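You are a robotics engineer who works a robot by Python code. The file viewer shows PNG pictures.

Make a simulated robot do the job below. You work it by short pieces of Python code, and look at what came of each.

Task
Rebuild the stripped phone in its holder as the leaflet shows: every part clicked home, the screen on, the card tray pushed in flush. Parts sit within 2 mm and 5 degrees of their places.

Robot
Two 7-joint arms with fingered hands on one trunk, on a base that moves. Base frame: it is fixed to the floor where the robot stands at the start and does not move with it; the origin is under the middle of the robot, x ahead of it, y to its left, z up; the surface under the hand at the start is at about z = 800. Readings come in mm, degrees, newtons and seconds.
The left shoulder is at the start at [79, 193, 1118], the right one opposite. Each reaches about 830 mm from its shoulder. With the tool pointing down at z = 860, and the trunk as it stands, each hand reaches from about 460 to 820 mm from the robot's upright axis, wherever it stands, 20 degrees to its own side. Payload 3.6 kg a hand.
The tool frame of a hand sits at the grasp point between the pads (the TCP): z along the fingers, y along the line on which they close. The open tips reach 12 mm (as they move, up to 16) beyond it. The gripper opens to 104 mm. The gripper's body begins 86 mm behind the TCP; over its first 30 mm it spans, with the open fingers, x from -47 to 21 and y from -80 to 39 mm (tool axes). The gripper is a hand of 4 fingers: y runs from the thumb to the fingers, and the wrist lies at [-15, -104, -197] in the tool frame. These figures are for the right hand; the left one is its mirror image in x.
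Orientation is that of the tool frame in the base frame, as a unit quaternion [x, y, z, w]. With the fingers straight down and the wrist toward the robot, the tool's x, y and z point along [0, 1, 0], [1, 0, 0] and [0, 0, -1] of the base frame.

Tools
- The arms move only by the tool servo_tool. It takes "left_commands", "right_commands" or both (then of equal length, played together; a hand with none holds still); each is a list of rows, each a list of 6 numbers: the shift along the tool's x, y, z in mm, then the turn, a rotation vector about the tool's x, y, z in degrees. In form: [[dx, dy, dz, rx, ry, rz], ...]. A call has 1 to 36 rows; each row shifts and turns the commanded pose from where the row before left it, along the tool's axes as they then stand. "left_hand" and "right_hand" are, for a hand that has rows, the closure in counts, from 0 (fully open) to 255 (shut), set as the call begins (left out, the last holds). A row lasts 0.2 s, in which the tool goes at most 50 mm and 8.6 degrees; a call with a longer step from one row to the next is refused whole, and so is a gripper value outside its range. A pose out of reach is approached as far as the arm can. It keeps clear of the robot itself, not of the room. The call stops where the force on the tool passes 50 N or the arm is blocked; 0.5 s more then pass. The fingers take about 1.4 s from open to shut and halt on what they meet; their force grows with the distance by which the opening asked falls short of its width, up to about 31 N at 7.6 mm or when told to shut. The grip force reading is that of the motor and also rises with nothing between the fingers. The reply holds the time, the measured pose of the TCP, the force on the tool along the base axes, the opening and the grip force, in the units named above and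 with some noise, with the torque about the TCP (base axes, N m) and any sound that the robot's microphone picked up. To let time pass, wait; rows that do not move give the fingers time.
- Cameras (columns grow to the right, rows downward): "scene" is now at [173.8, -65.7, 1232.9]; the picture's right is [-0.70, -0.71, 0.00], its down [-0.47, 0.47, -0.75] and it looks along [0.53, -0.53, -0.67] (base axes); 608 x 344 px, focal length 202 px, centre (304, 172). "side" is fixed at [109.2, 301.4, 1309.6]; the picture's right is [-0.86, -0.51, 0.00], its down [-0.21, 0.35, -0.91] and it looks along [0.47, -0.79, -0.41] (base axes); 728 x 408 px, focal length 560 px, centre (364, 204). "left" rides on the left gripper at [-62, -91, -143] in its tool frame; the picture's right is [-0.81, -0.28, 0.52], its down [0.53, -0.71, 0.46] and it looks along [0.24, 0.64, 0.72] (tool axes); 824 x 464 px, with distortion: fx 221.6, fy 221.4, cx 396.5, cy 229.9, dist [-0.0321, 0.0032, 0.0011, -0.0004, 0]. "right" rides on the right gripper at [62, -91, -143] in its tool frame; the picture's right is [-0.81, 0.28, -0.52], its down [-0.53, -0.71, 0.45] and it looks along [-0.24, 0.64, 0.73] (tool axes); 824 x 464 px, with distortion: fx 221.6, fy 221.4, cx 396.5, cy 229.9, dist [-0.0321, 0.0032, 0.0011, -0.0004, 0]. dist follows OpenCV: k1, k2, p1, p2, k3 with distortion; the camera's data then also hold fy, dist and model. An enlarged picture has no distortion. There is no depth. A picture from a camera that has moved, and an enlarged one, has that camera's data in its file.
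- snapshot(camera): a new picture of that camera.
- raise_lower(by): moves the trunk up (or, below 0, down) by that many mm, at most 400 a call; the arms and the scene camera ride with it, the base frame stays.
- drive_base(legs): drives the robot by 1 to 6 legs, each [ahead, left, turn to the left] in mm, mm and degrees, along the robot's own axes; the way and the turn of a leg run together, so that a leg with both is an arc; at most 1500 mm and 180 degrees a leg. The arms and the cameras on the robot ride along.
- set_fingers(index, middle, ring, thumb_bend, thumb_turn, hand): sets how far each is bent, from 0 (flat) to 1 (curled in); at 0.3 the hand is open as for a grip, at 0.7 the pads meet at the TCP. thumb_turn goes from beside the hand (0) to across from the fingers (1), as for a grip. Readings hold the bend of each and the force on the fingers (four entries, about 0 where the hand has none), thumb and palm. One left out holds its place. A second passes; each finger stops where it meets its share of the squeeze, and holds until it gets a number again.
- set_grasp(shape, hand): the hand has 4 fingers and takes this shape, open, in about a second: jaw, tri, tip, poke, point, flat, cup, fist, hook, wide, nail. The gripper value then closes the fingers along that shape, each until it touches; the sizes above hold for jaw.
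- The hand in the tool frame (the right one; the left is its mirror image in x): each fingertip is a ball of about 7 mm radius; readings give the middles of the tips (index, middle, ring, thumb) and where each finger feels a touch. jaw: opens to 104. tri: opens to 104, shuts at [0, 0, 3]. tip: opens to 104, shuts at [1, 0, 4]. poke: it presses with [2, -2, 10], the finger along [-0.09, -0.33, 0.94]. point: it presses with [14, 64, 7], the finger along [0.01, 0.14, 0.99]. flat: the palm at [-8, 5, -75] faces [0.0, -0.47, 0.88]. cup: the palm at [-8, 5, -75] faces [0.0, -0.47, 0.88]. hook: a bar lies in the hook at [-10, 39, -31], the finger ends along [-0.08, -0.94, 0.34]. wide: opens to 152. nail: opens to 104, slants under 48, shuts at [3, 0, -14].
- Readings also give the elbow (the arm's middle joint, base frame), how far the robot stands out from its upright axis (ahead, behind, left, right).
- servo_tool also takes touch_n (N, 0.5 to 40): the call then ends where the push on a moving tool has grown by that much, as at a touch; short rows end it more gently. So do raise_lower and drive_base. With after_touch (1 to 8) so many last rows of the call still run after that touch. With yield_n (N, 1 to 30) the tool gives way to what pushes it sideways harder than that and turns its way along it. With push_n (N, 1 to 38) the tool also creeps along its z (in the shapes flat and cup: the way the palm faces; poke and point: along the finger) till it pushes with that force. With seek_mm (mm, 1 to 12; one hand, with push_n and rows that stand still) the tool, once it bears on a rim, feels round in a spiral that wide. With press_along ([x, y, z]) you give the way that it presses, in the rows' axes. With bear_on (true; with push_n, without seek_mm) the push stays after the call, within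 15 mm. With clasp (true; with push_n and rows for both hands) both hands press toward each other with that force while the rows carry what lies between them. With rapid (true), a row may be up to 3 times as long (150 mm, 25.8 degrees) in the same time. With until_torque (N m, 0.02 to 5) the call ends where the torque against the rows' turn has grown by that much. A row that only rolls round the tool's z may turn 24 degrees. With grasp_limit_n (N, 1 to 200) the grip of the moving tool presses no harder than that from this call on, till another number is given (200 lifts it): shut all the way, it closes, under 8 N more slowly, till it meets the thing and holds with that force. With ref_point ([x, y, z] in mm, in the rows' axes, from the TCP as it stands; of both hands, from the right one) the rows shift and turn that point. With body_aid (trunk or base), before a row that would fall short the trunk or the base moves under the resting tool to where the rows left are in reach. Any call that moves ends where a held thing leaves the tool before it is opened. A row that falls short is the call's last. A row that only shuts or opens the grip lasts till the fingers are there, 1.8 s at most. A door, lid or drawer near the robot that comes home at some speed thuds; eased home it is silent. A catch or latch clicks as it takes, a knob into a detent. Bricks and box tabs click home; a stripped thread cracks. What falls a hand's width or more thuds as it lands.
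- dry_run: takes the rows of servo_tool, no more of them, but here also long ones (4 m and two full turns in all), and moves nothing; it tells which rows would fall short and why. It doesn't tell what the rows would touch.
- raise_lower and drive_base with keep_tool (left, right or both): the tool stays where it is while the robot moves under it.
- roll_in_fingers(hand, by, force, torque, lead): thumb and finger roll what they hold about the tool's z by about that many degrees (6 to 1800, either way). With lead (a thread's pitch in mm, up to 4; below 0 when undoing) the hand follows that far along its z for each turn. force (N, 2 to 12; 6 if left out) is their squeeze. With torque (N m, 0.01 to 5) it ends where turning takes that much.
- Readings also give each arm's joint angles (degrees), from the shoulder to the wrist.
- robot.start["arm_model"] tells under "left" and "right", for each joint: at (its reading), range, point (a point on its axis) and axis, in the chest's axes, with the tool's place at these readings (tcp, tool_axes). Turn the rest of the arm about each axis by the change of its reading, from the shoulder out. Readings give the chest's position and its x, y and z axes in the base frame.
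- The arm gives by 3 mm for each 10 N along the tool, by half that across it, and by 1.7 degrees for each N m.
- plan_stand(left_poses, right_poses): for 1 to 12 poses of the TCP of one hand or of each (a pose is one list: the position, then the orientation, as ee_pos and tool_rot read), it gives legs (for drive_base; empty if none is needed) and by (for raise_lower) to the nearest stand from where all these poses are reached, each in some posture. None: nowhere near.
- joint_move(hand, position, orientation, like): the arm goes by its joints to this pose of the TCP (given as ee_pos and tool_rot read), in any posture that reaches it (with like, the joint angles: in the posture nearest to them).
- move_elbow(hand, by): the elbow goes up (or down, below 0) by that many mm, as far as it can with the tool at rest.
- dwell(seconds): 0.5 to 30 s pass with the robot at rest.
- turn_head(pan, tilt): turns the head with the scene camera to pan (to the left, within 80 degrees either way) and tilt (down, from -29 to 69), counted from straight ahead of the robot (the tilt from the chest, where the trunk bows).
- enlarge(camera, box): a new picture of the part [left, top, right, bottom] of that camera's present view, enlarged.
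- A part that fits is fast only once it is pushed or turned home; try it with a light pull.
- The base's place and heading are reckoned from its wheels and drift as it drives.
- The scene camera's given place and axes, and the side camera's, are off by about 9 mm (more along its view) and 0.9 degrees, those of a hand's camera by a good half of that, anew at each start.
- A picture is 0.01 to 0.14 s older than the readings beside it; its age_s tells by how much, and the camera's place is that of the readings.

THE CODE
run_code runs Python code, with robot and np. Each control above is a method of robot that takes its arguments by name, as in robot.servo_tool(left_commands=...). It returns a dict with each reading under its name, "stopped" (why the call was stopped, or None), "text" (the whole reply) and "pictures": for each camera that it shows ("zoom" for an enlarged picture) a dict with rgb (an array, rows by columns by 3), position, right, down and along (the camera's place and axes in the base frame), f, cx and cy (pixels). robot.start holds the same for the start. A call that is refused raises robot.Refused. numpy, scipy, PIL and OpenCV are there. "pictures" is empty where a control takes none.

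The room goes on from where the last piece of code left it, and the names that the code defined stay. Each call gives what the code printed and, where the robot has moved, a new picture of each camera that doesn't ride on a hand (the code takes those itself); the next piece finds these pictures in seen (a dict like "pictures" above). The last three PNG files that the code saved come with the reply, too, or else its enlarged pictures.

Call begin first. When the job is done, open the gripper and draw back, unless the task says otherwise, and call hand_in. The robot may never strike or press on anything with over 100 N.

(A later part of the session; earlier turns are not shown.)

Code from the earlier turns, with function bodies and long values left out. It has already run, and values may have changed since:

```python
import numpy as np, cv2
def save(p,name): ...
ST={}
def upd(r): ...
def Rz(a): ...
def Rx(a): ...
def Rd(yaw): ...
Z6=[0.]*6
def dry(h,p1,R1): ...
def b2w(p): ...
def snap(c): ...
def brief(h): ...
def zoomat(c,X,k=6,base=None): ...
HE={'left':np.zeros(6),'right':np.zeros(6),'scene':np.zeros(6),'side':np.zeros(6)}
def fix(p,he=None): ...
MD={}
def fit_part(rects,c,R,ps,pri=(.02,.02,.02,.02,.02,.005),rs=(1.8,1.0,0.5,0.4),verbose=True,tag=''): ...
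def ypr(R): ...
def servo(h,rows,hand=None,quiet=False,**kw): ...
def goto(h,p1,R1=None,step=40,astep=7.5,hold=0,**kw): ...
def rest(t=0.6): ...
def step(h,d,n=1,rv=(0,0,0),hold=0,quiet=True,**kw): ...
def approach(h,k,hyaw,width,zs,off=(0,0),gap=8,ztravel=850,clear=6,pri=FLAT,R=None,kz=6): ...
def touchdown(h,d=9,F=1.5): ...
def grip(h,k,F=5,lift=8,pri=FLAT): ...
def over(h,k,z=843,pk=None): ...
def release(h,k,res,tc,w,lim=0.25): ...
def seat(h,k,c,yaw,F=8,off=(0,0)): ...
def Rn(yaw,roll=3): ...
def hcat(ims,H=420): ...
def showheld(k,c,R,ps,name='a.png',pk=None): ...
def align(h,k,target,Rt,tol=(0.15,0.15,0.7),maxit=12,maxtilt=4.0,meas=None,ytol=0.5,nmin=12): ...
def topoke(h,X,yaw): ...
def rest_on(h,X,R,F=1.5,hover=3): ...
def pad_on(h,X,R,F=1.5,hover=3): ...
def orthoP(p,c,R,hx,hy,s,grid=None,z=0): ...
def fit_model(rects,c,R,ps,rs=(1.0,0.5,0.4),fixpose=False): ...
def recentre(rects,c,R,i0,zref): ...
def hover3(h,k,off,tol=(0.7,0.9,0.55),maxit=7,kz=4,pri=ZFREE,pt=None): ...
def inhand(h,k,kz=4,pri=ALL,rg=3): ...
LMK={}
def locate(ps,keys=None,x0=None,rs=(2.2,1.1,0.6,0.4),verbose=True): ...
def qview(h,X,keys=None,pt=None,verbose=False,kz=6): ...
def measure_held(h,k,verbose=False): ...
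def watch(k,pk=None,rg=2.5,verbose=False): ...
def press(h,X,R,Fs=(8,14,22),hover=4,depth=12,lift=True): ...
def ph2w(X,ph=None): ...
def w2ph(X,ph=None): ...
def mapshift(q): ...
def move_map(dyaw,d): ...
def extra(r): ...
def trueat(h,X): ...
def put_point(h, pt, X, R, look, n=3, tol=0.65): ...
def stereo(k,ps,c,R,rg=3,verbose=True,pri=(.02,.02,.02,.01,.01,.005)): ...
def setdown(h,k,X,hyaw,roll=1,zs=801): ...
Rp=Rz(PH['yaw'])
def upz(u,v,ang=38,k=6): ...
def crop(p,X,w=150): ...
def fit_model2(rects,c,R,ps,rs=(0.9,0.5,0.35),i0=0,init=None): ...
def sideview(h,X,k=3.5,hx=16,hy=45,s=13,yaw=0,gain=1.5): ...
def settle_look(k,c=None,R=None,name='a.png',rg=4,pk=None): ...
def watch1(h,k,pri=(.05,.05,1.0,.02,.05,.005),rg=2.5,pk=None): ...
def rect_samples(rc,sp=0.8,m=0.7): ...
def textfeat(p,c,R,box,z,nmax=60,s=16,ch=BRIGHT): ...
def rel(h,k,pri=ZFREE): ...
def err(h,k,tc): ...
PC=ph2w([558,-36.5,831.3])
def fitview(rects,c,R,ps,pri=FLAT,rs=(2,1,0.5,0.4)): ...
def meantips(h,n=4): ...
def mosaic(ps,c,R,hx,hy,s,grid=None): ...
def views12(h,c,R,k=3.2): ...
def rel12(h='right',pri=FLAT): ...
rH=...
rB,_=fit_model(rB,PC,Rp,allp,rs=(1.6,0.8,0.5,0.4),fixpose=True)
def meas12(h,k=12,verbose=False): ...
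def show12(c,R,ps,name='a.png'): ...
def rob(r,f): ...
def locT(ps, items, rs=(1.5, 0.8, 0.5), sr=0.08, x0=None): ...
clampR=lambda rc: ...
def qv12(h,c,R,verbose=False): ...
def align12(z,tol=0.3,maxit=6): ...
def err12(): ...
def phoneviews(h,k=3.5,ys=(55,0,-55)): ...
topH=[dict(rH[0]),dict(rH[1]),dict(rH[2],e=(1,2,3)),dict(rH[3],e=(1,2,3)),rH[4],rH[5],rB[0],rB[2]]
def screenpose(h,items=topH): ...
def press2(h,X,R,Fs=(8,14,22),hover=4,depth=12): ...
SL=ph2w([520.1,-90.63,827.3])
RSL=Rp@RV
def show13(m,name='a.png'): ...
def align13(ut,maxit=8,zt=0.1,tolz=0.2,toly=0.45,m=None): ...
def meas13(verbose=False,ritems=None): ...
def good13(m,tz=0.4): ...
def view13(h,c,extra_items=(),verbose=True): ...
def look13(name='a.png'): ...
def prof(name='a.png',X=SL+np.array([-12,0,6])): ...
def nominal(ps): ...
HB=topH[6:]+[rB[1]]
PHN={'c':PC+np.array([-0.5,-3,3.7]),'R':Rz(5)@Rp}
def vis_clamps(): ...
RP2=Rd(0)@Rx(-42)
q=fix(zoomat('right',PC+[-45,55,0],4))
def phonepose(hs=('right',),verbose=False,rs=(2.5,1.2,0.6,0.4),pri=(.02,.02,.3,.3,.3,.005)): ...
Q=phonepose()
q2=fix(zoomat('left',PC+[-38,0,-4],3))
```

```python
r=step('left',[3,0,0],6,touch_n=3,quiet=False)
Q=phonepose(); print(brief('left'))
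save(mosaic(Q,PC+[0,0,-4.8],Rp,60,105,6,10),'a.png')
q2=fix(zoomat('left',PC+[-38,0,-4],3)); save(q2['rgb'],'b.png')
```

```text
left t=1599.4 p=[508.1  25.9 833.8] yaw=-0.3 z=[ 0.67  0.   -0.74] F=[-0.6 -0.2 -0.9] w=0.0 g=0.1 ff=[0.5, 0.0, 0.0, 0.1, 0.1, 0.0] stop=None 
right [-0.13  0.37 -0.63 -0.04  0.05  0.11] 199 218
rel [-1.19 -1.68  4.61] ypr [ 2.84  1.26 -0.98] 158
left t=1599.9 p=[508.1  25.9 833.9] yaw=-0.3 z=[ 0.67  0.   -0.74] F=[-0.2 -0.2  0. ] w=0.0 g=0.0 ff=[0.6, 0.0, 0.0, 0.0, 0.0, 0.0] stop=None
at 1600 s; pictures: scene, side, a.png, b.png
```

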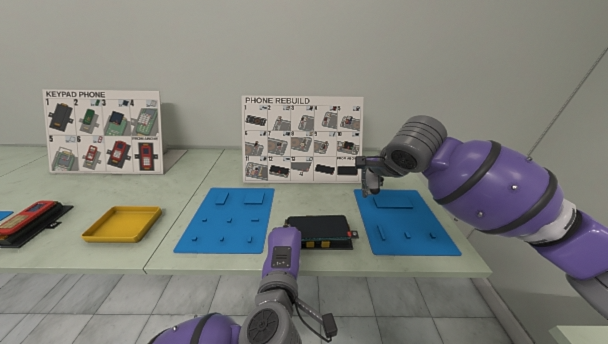

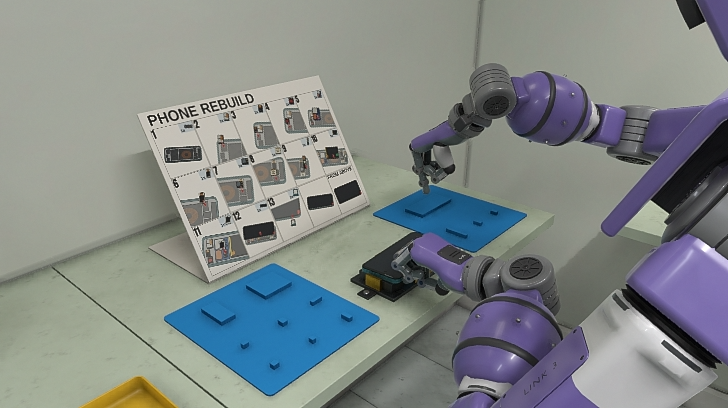

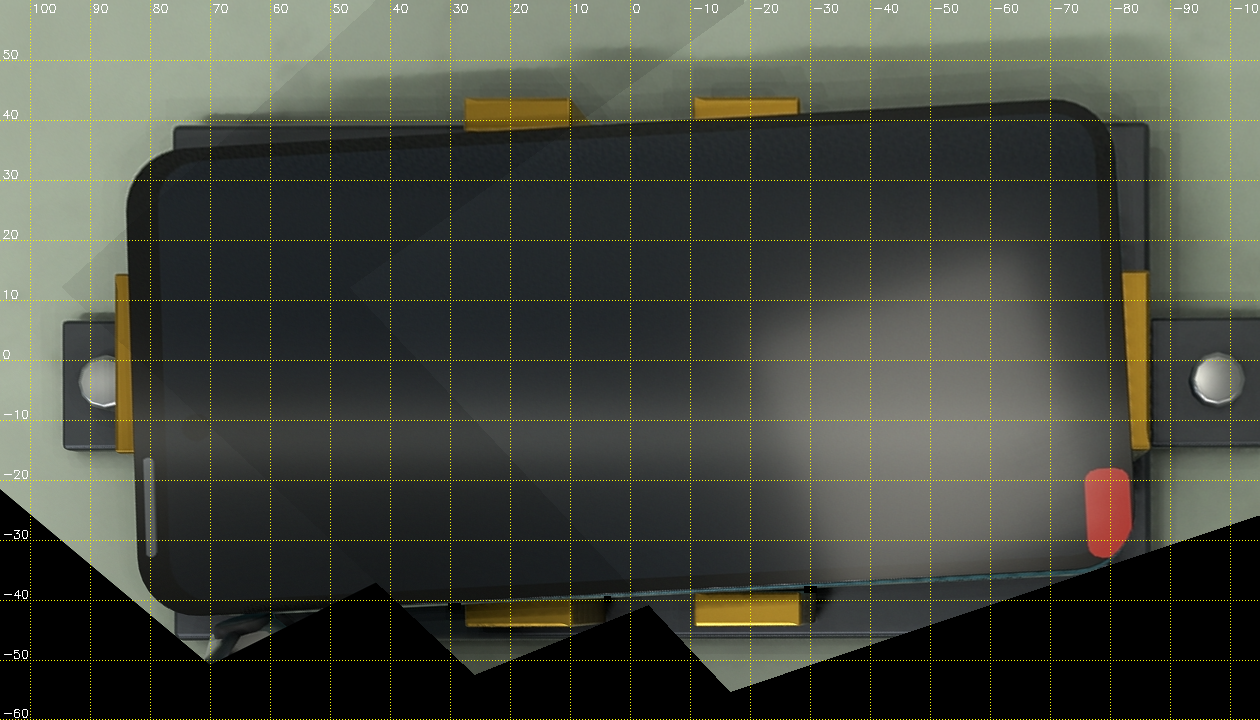

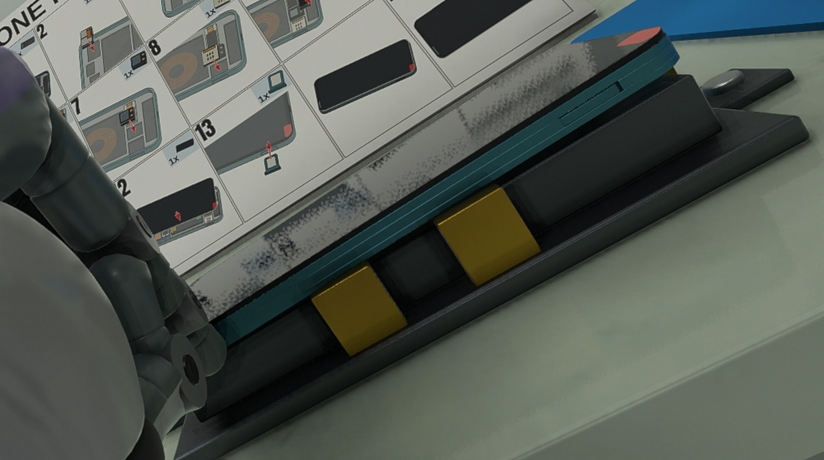

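```python
r=step('left',[2,0,0],6,touch_n=3,quiet=False); print(ST['left_touch'] if 'left_touch' in ST else None, ST['left_fingertips'][0])
Q=phonepose(); print(brief('left'))
save(mosaic(Q,PC+[0,0,-4.8],Rp,60,105,6,10),'a.png')
q2=fix(zoomat('left',PC+[-38,0,-4],3)); save(q2['rgb'],'b.png')
```

```text
left t=1601.3 p=[510.3  26.3 833.4] yaw=-0.3 z=[ 0.67  0.   -0.74] F=[-0.1 -1.2  0.4] w=0.0 g=0.1 ff=[0.0, 0.0, 0.1, 0.1, 0.0, 0.0] stop=None 
[[-5.0, 2.7, 10.0], None, None, None] [-2.0, 0.1, 2.7]
right [-0.62  0.31 -0.01 -0.02  0.06  0.04] 200 248
rel [0.06 0.15 2.19] ypr [ 0.3  -0.49 -0.46] 147
left t=1601.8 p=[510.3  26.3 833.5] yaw=-0.3 z=[ 0.67  0.   -0.74] F=[-1.  -0.1  0.1] w=0.0 g=0.0 ff=[0.1, 0.0, 0.0, 0.1, 0.1, 0.0] stop=None
at 1602 s; pictures: scene, side, a.png, b.png
```

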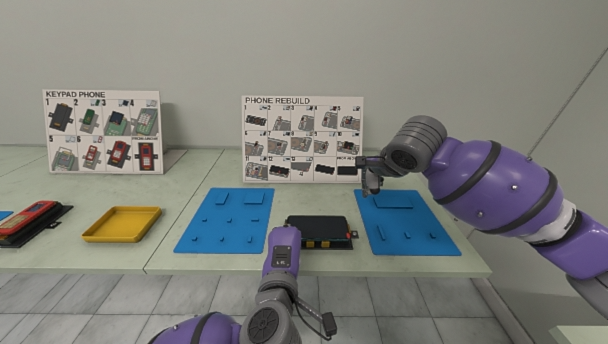

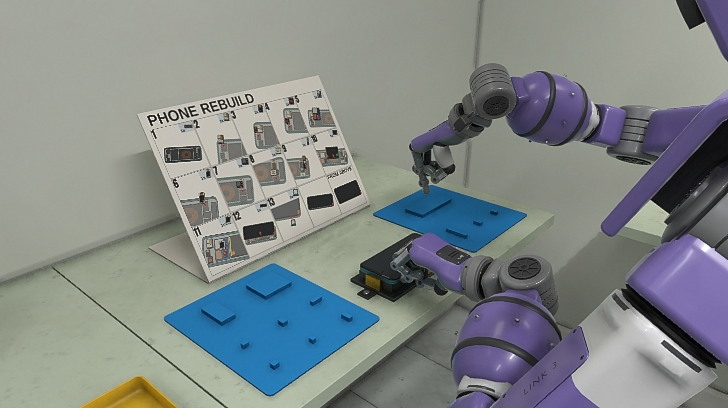

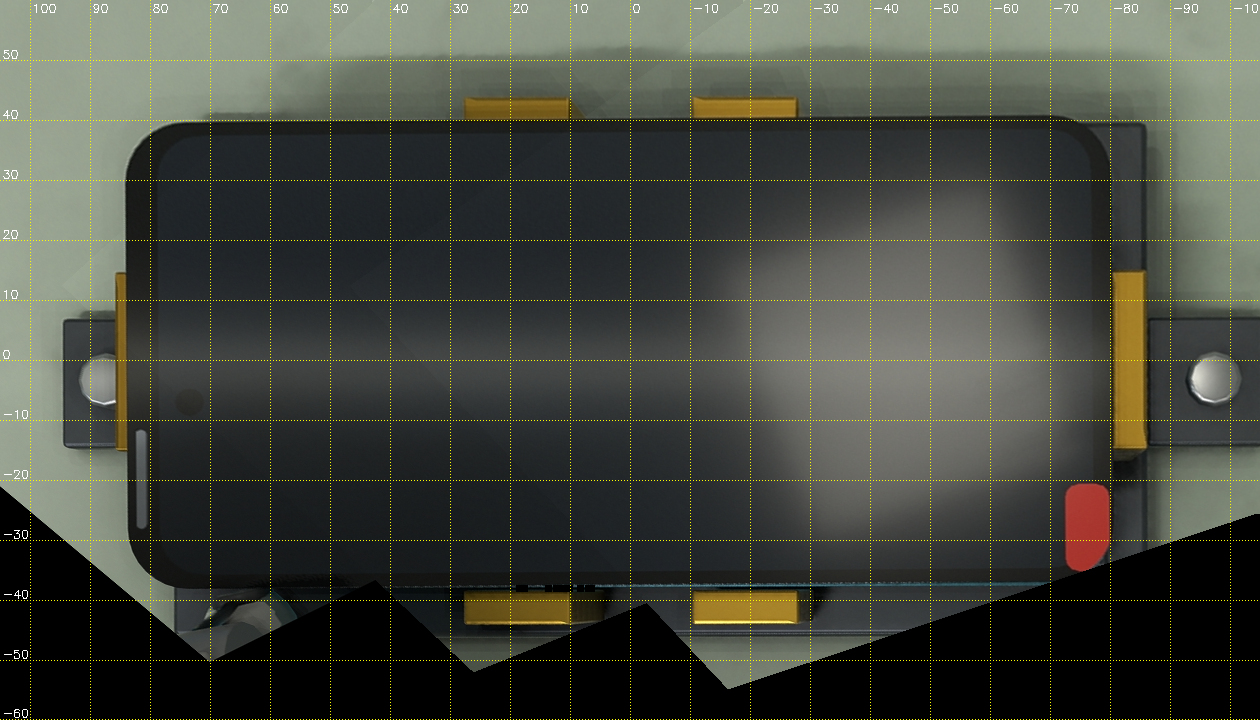

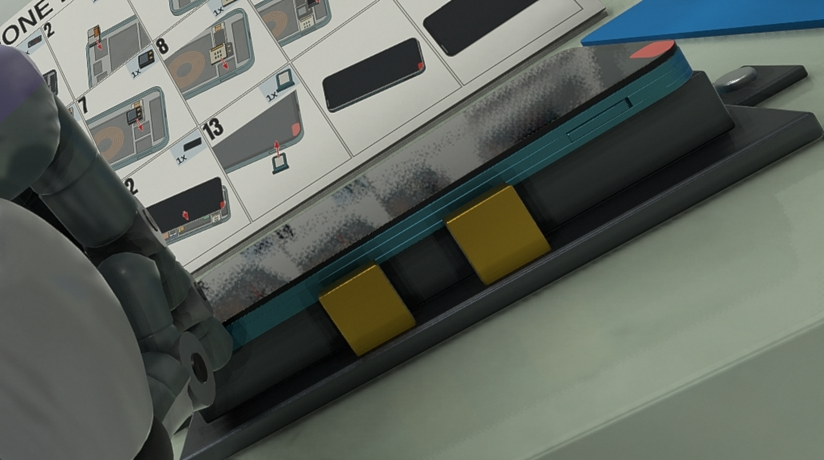

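```python
step('left',[-15,0,0],4); rest(0.5)
qn=[fix(zoomat('left',PC+[-38,y,-4],6)) for y in (25,-10,-54)]
Xw=PC+Rp@np.array([-38,0,-4.0])
im=mosaic(qn,Xw,RSL,12,85,8); save(np.clip(im.astype(float)*1.5,0,255),'a.png')
save(orthoP(qn[2],SL,RSL,9,13,34),'b.png')
step('left',[0,10,45],3)
goto('left',[610,95,905],Rd(0)); 
Q=phonepose(('left','right'),pri=(.02,.02,.02,.02,.02,.005))
save(mosaic(Q[:3],PC+[0,0,-4.8],Rp,60,105,6,10),'c.png')
```

```text
left t=1606.1 p=[609.3  94.4 905.5] yaw=-0.2 z=[-0.01  0.   -1.  ] F=[0.5 0.1 0. ] w=0.0 g=0.1 ff=[0.0, 0.0, 0.1, 0.1, 0.1, 0.0] stop=None 
left [-0.84 -0.    0.65 -0.03 -0.01  0.03] 196 254
right [-0.7   0.42  0.19 -0.01  0.05 -0.02] 220 274
rel [ 0.26 -0.22  1.71] ypr [ 0.43 -0.68  0.34] 292
at 1607 s; pictures: scene, side, a.png, b.png, c.png
```

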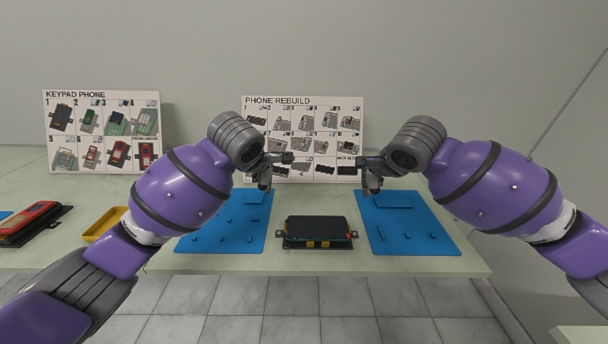

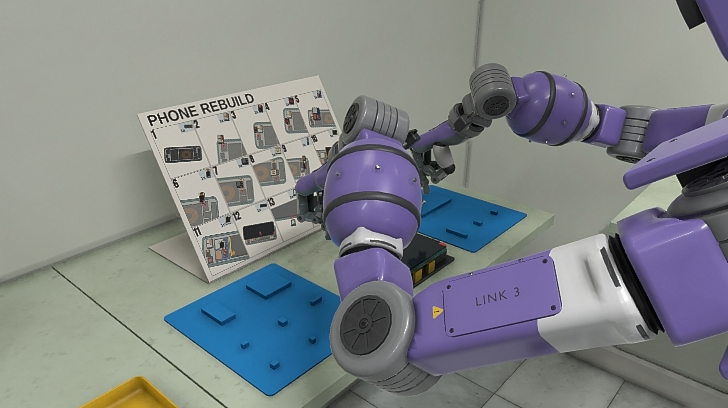

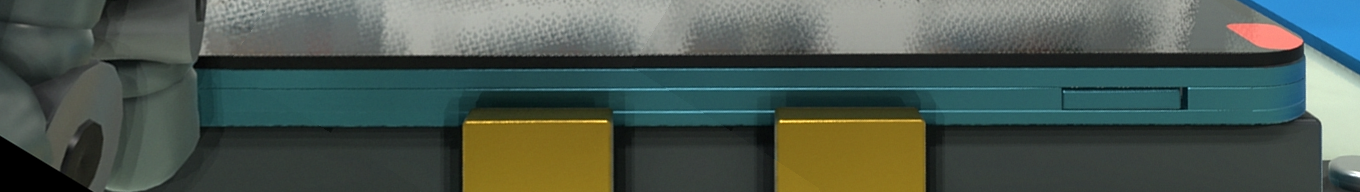

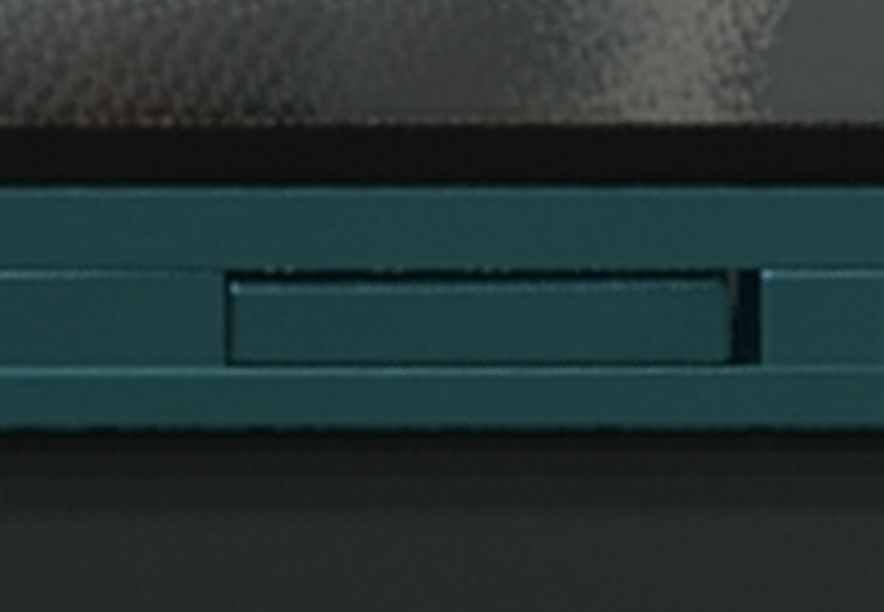

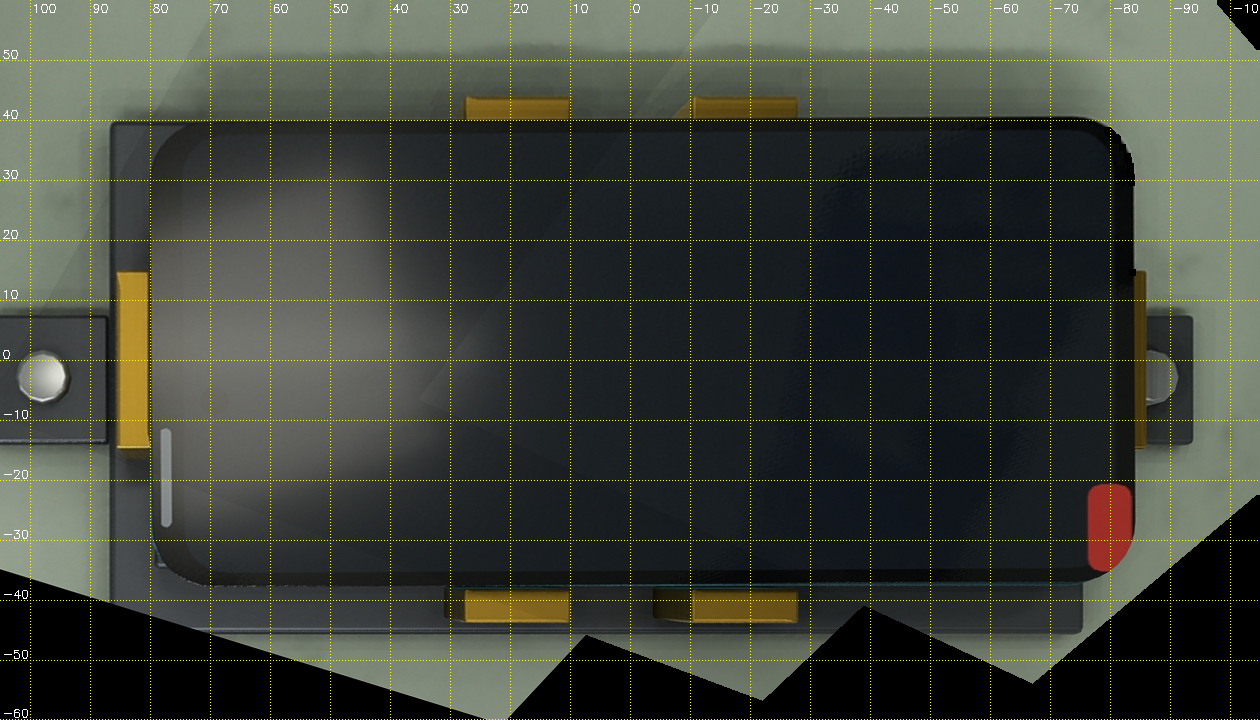

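```python
print(dry('left',[705,60,880],Rd(0)))
goto('left',[705,60,880],Rd(0)); 
Q2=phonepose(('left','right'),pri=(.02,.02,.02,.02,.02,.005))
c,R,n=fit_part(MD[12]['rects'],PHN['c'],PHN['R'],Q+Q2,pri=(.02,.02,.02,.02,.02,.005),rs=(1,0.6,0.4))
print('all',np.round(Rp.T@(c-PC),2),np.round(ypr(Rp.T@R),2))
save(mosaic(Q2[:3],PC+[0,0,-4.8],Rp,60,105,6,10),'c.png')
Rv=Rd(-60)@Rx(-30); print(dry('left',[700,55,872],Rv))
```

```text
every row is in reach
left fingertips at the last pose, as now bent (base frame): [[641.0, -408.0, 877.0], [639.0, -396.0, 927.0], [637.0, -380.0, 935.0], [637.0, -411.0, 921.0]]
left t=1607.6 p=[705.3  59.9 880.2] yaw=-0.2 z=[-0.  0. -1.] F=[1.  0.1 1.2] w=0.0 g=0.0 ff=[0.0, 0.0, 0.0, 0.0, 0.0, 0.0] stop=None 
left [ 0.19  0.55 -0.56  0.02 -0.01  0.  ] 103 103
right [-0.63  0.41  0.19 -0.01  0.06  0.01] 205 258
rel [0.09 0.13 2.14] ypr [ 0.3  -0.61 -0.45] 177
 fit c [558.36 -36.69 833.06] ypr [ 0.19 -0.79  0.3 ] n [70, 55, 69, 77, 44, 72, 15, 13, 12, 77, 44, 72] inl 446 med 0.068
all [ 0.2  -0.19  1.76] [ 0.46 -0.79  0.3 ]
every row is in reach
left fingertips at the last pose, as now bent (base frame): [[633.0, -413.0, 869.0], [634.0, -383.0, 911.0], [646.0, -370.0, 915.0], [621.0, -391.0, 906.0]]
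at 1608 s; pictures: scene, side, c.png
```

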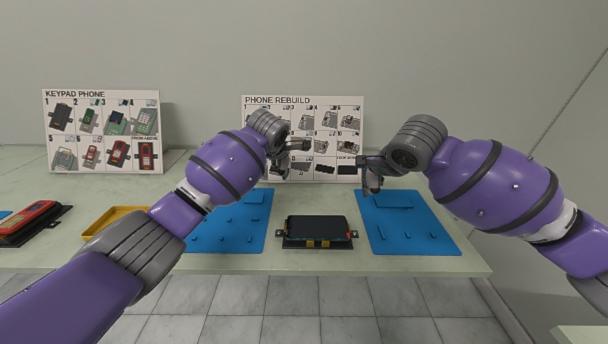

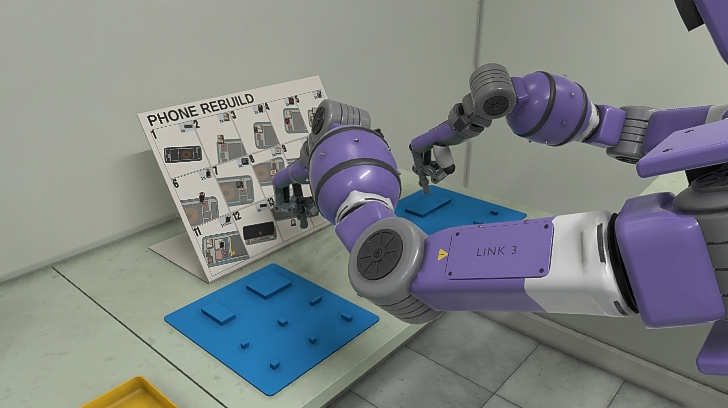

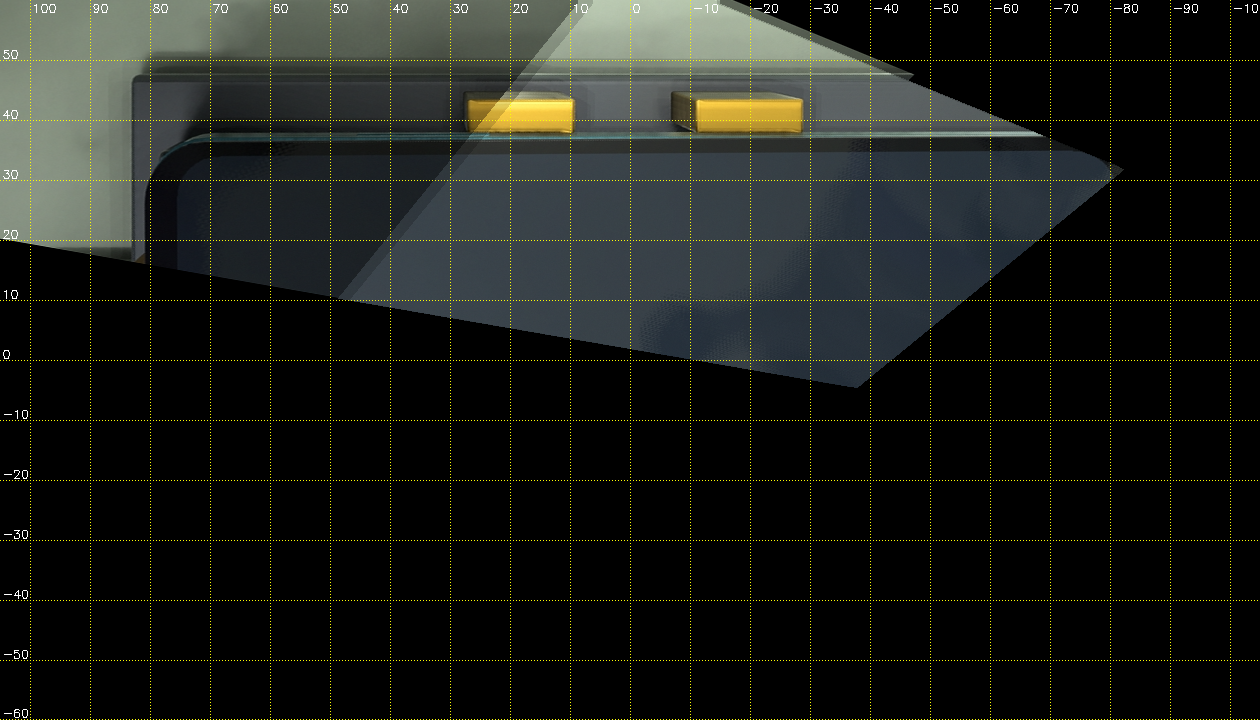

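```python
goto('left',[690,55,880],Rv,step=25); rest(0.6)
Xe=PC+Rp@np.array([0,80,-4.0])
qe=fix(zoomat('left',Xe,4.5)); save(qe['rgb'],'a.png')
RE=Rp@np.array([[0,0,1],[1,0,0],[0,1,0.]]).T
print(np.linalg.det(RE), qe['position'])
save(np.clip(orthoP(qe,Xe,RE,16,50,13,2).astype(float)*1.6,0,255),'b.png')
```

```text
left t=1610.2 p=[689.9  54.3 879. ] yaw=-59.6 z=[ 0.25 -0.44 -0.86] F=[-0.7  0.4 -0.9] w=0.0 g=0.0 ff=[0.0, 0.1, 0.0, 0.1, 0.0, 0.0] stop=None 
0.9999999999999999 [562.13 150.93 958.32]
at 1611 s; pictures: scene, side, a.png, b.png
```

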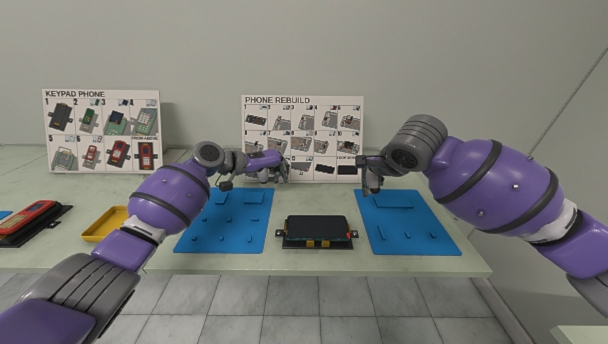

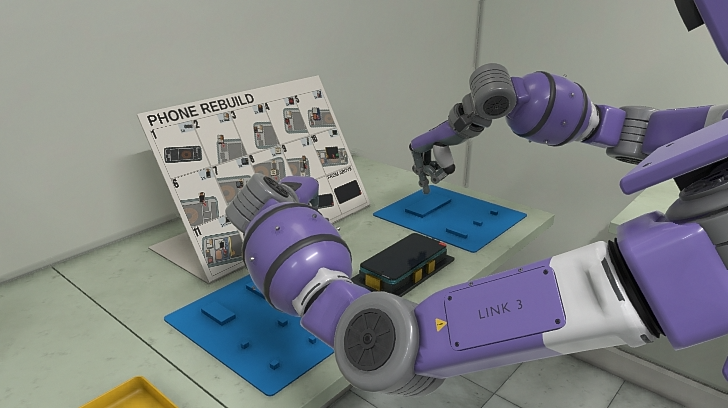

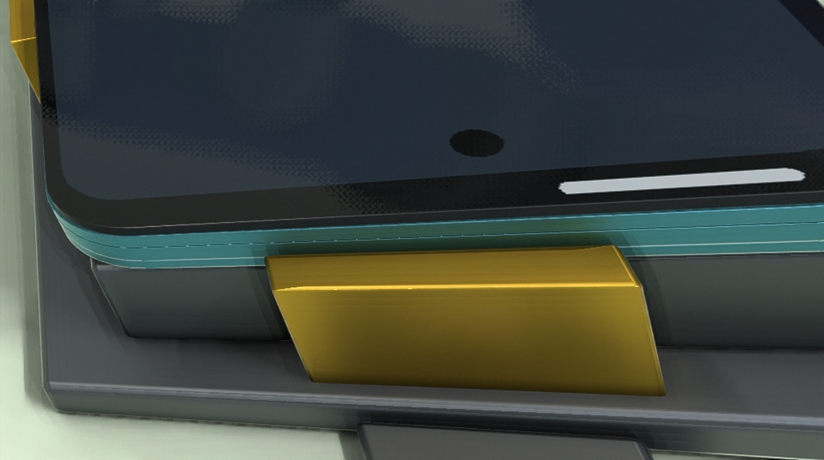

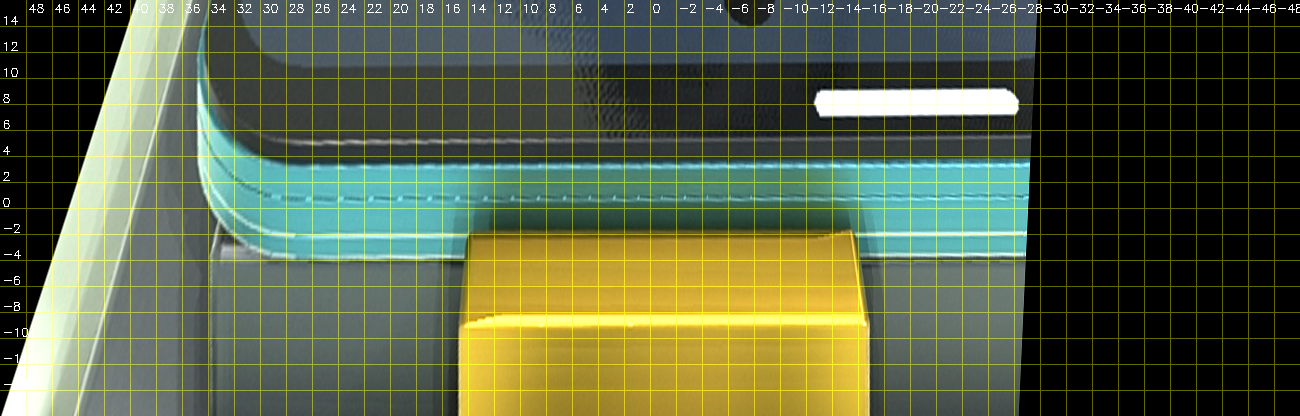

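```python
step('left',[-20,15,40],2)
print(dry('left',[540,170,960],Rd(0))); print(dry('right',[520,-270,960],Rd(0)))
goto('left',[540,170,960],Rd(0)); goto('right',[520,-270,960],Rd(0))
for h in ('left','right'):
    r=upd(robot.set_grasp(shape='jaw',hand=h)); servo(h,[Z6]*3,hand=0)
rest(2.0)
s=robot.enlarge(camera='scene',box=[265,195,365,255]); save(s['pictures']['zoom']['rgb'],'a.png')
s=robot.enlarge(camera='scene',box=[160,85,480,275]); save(s['pictures']['zoom']['rgb'],'b.png')
s=robot.enlarge(camera='side',box=[335,220,475,305]); save(s['pictures']['zoom']['rgb'],'c.png')
print(brief('left')); print(brief('right'))
```

```text
every row is in reach
left fingertips at the last pose, as now bent (base frame): [[500.0, -271.0, 958.0], [499.0, -259.0, 1008.0], [497.0, -242.0, 1016.0], [496.0, -274.0, 1002.0]]
every row is in reach
right fingertips at the last pose, as now bent (base frame): [[400.0, -694.0, 957.0], [393.0, -704.0, 1007.0], [388.0, -720.0, 1015.0], [397.0, -690.0, 1001.0]]
left t=1614.1 p=[540.9 172.1 959.4] yaw=-0.4 z=[ 0.01 -0.   -1.  ] F=[-0.7  0.6  0.2] w=0.0 g=0.1 ff=[0.1, 0.1, 0.1, 0.0, 0.0, 0.0] stop=None 
right t=1615.3 p=[ 521.9 -266.3  959.3] yaw=-0.0 z=[ 0.01 -0.   -1.  ] F=[0.6 0.8 0.3] w=0.0 g=0.1 ff=[0.0, 0.0, 0.0, 0.1, 0.0, 0.0] stop=None 
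left t=1617.0 p=[541.2 172.1 959.2] yaw=-0.5 z=[ 0.01 -0.   -1.  ] F=[-0.1  0.1 -0.4] w=97.4 g=0.0 ff=[0.1, 0.1, 0.0, 0.0, 0.0, 0.0] stop=None 
right t=1618.9 p=[ 522.2 -266.2  959.4] yaw=-0.1 z=[ 0. -0. -1.] F=[-0.1 -0.3  1.1] w=97.6 g=0.1 ff=[0.0, 0.0, 0.0, 0.1, 0.0, 0.0] stop=None 
left t=1621.1 p=[541.2 172.1 959.1] yaw=-0.5 z=[ 0.01 -0.   -1.  ] F=[-0.   0.8 -0.1] w=97.4 g=0.2 ff=[0.1, 0.0, 0.1, 0.0, 0.1, 0.0] stop=None
right t=1621.1 p=[ 522.2 -266.2  959.4] yaw=-0.1 z=[ 0. -0. -1.] F=[-0.1  0.4  0.5] w=97.6 g=0.1 ff=[0.0, 0.0, 0.1, 0.0, 0.0, 0.0] stop=None
at 1622 s; pictures: scene, side, a.png, b.png, c.png
```

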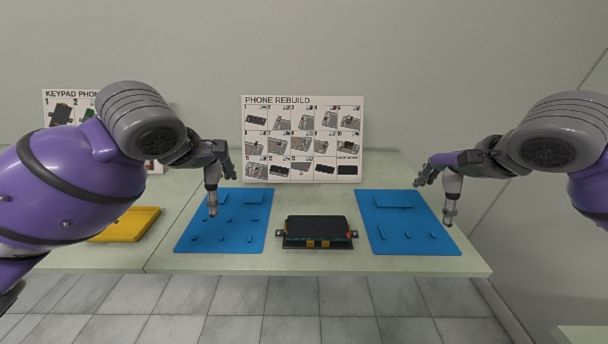

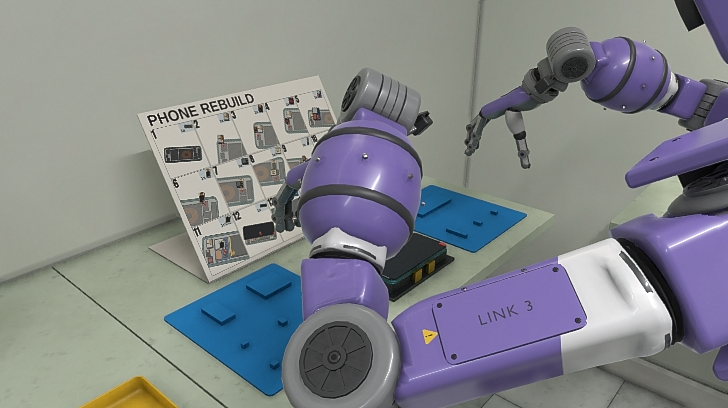

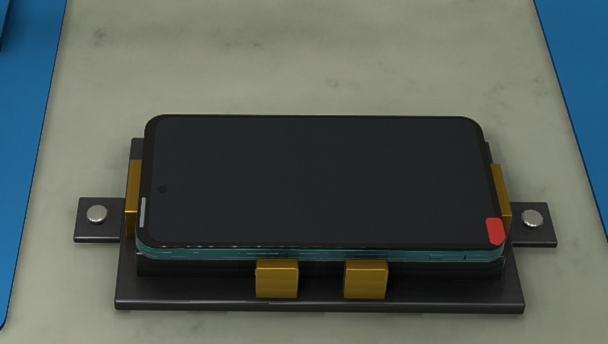

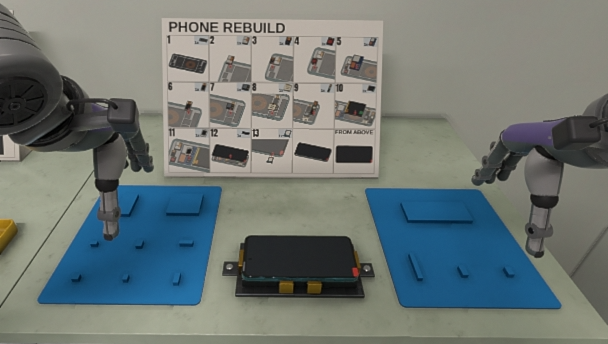

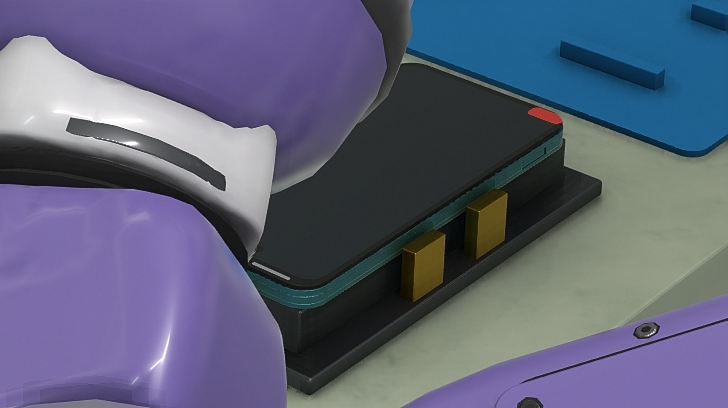

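Request:
hand_in()

```text
Handed in.
```

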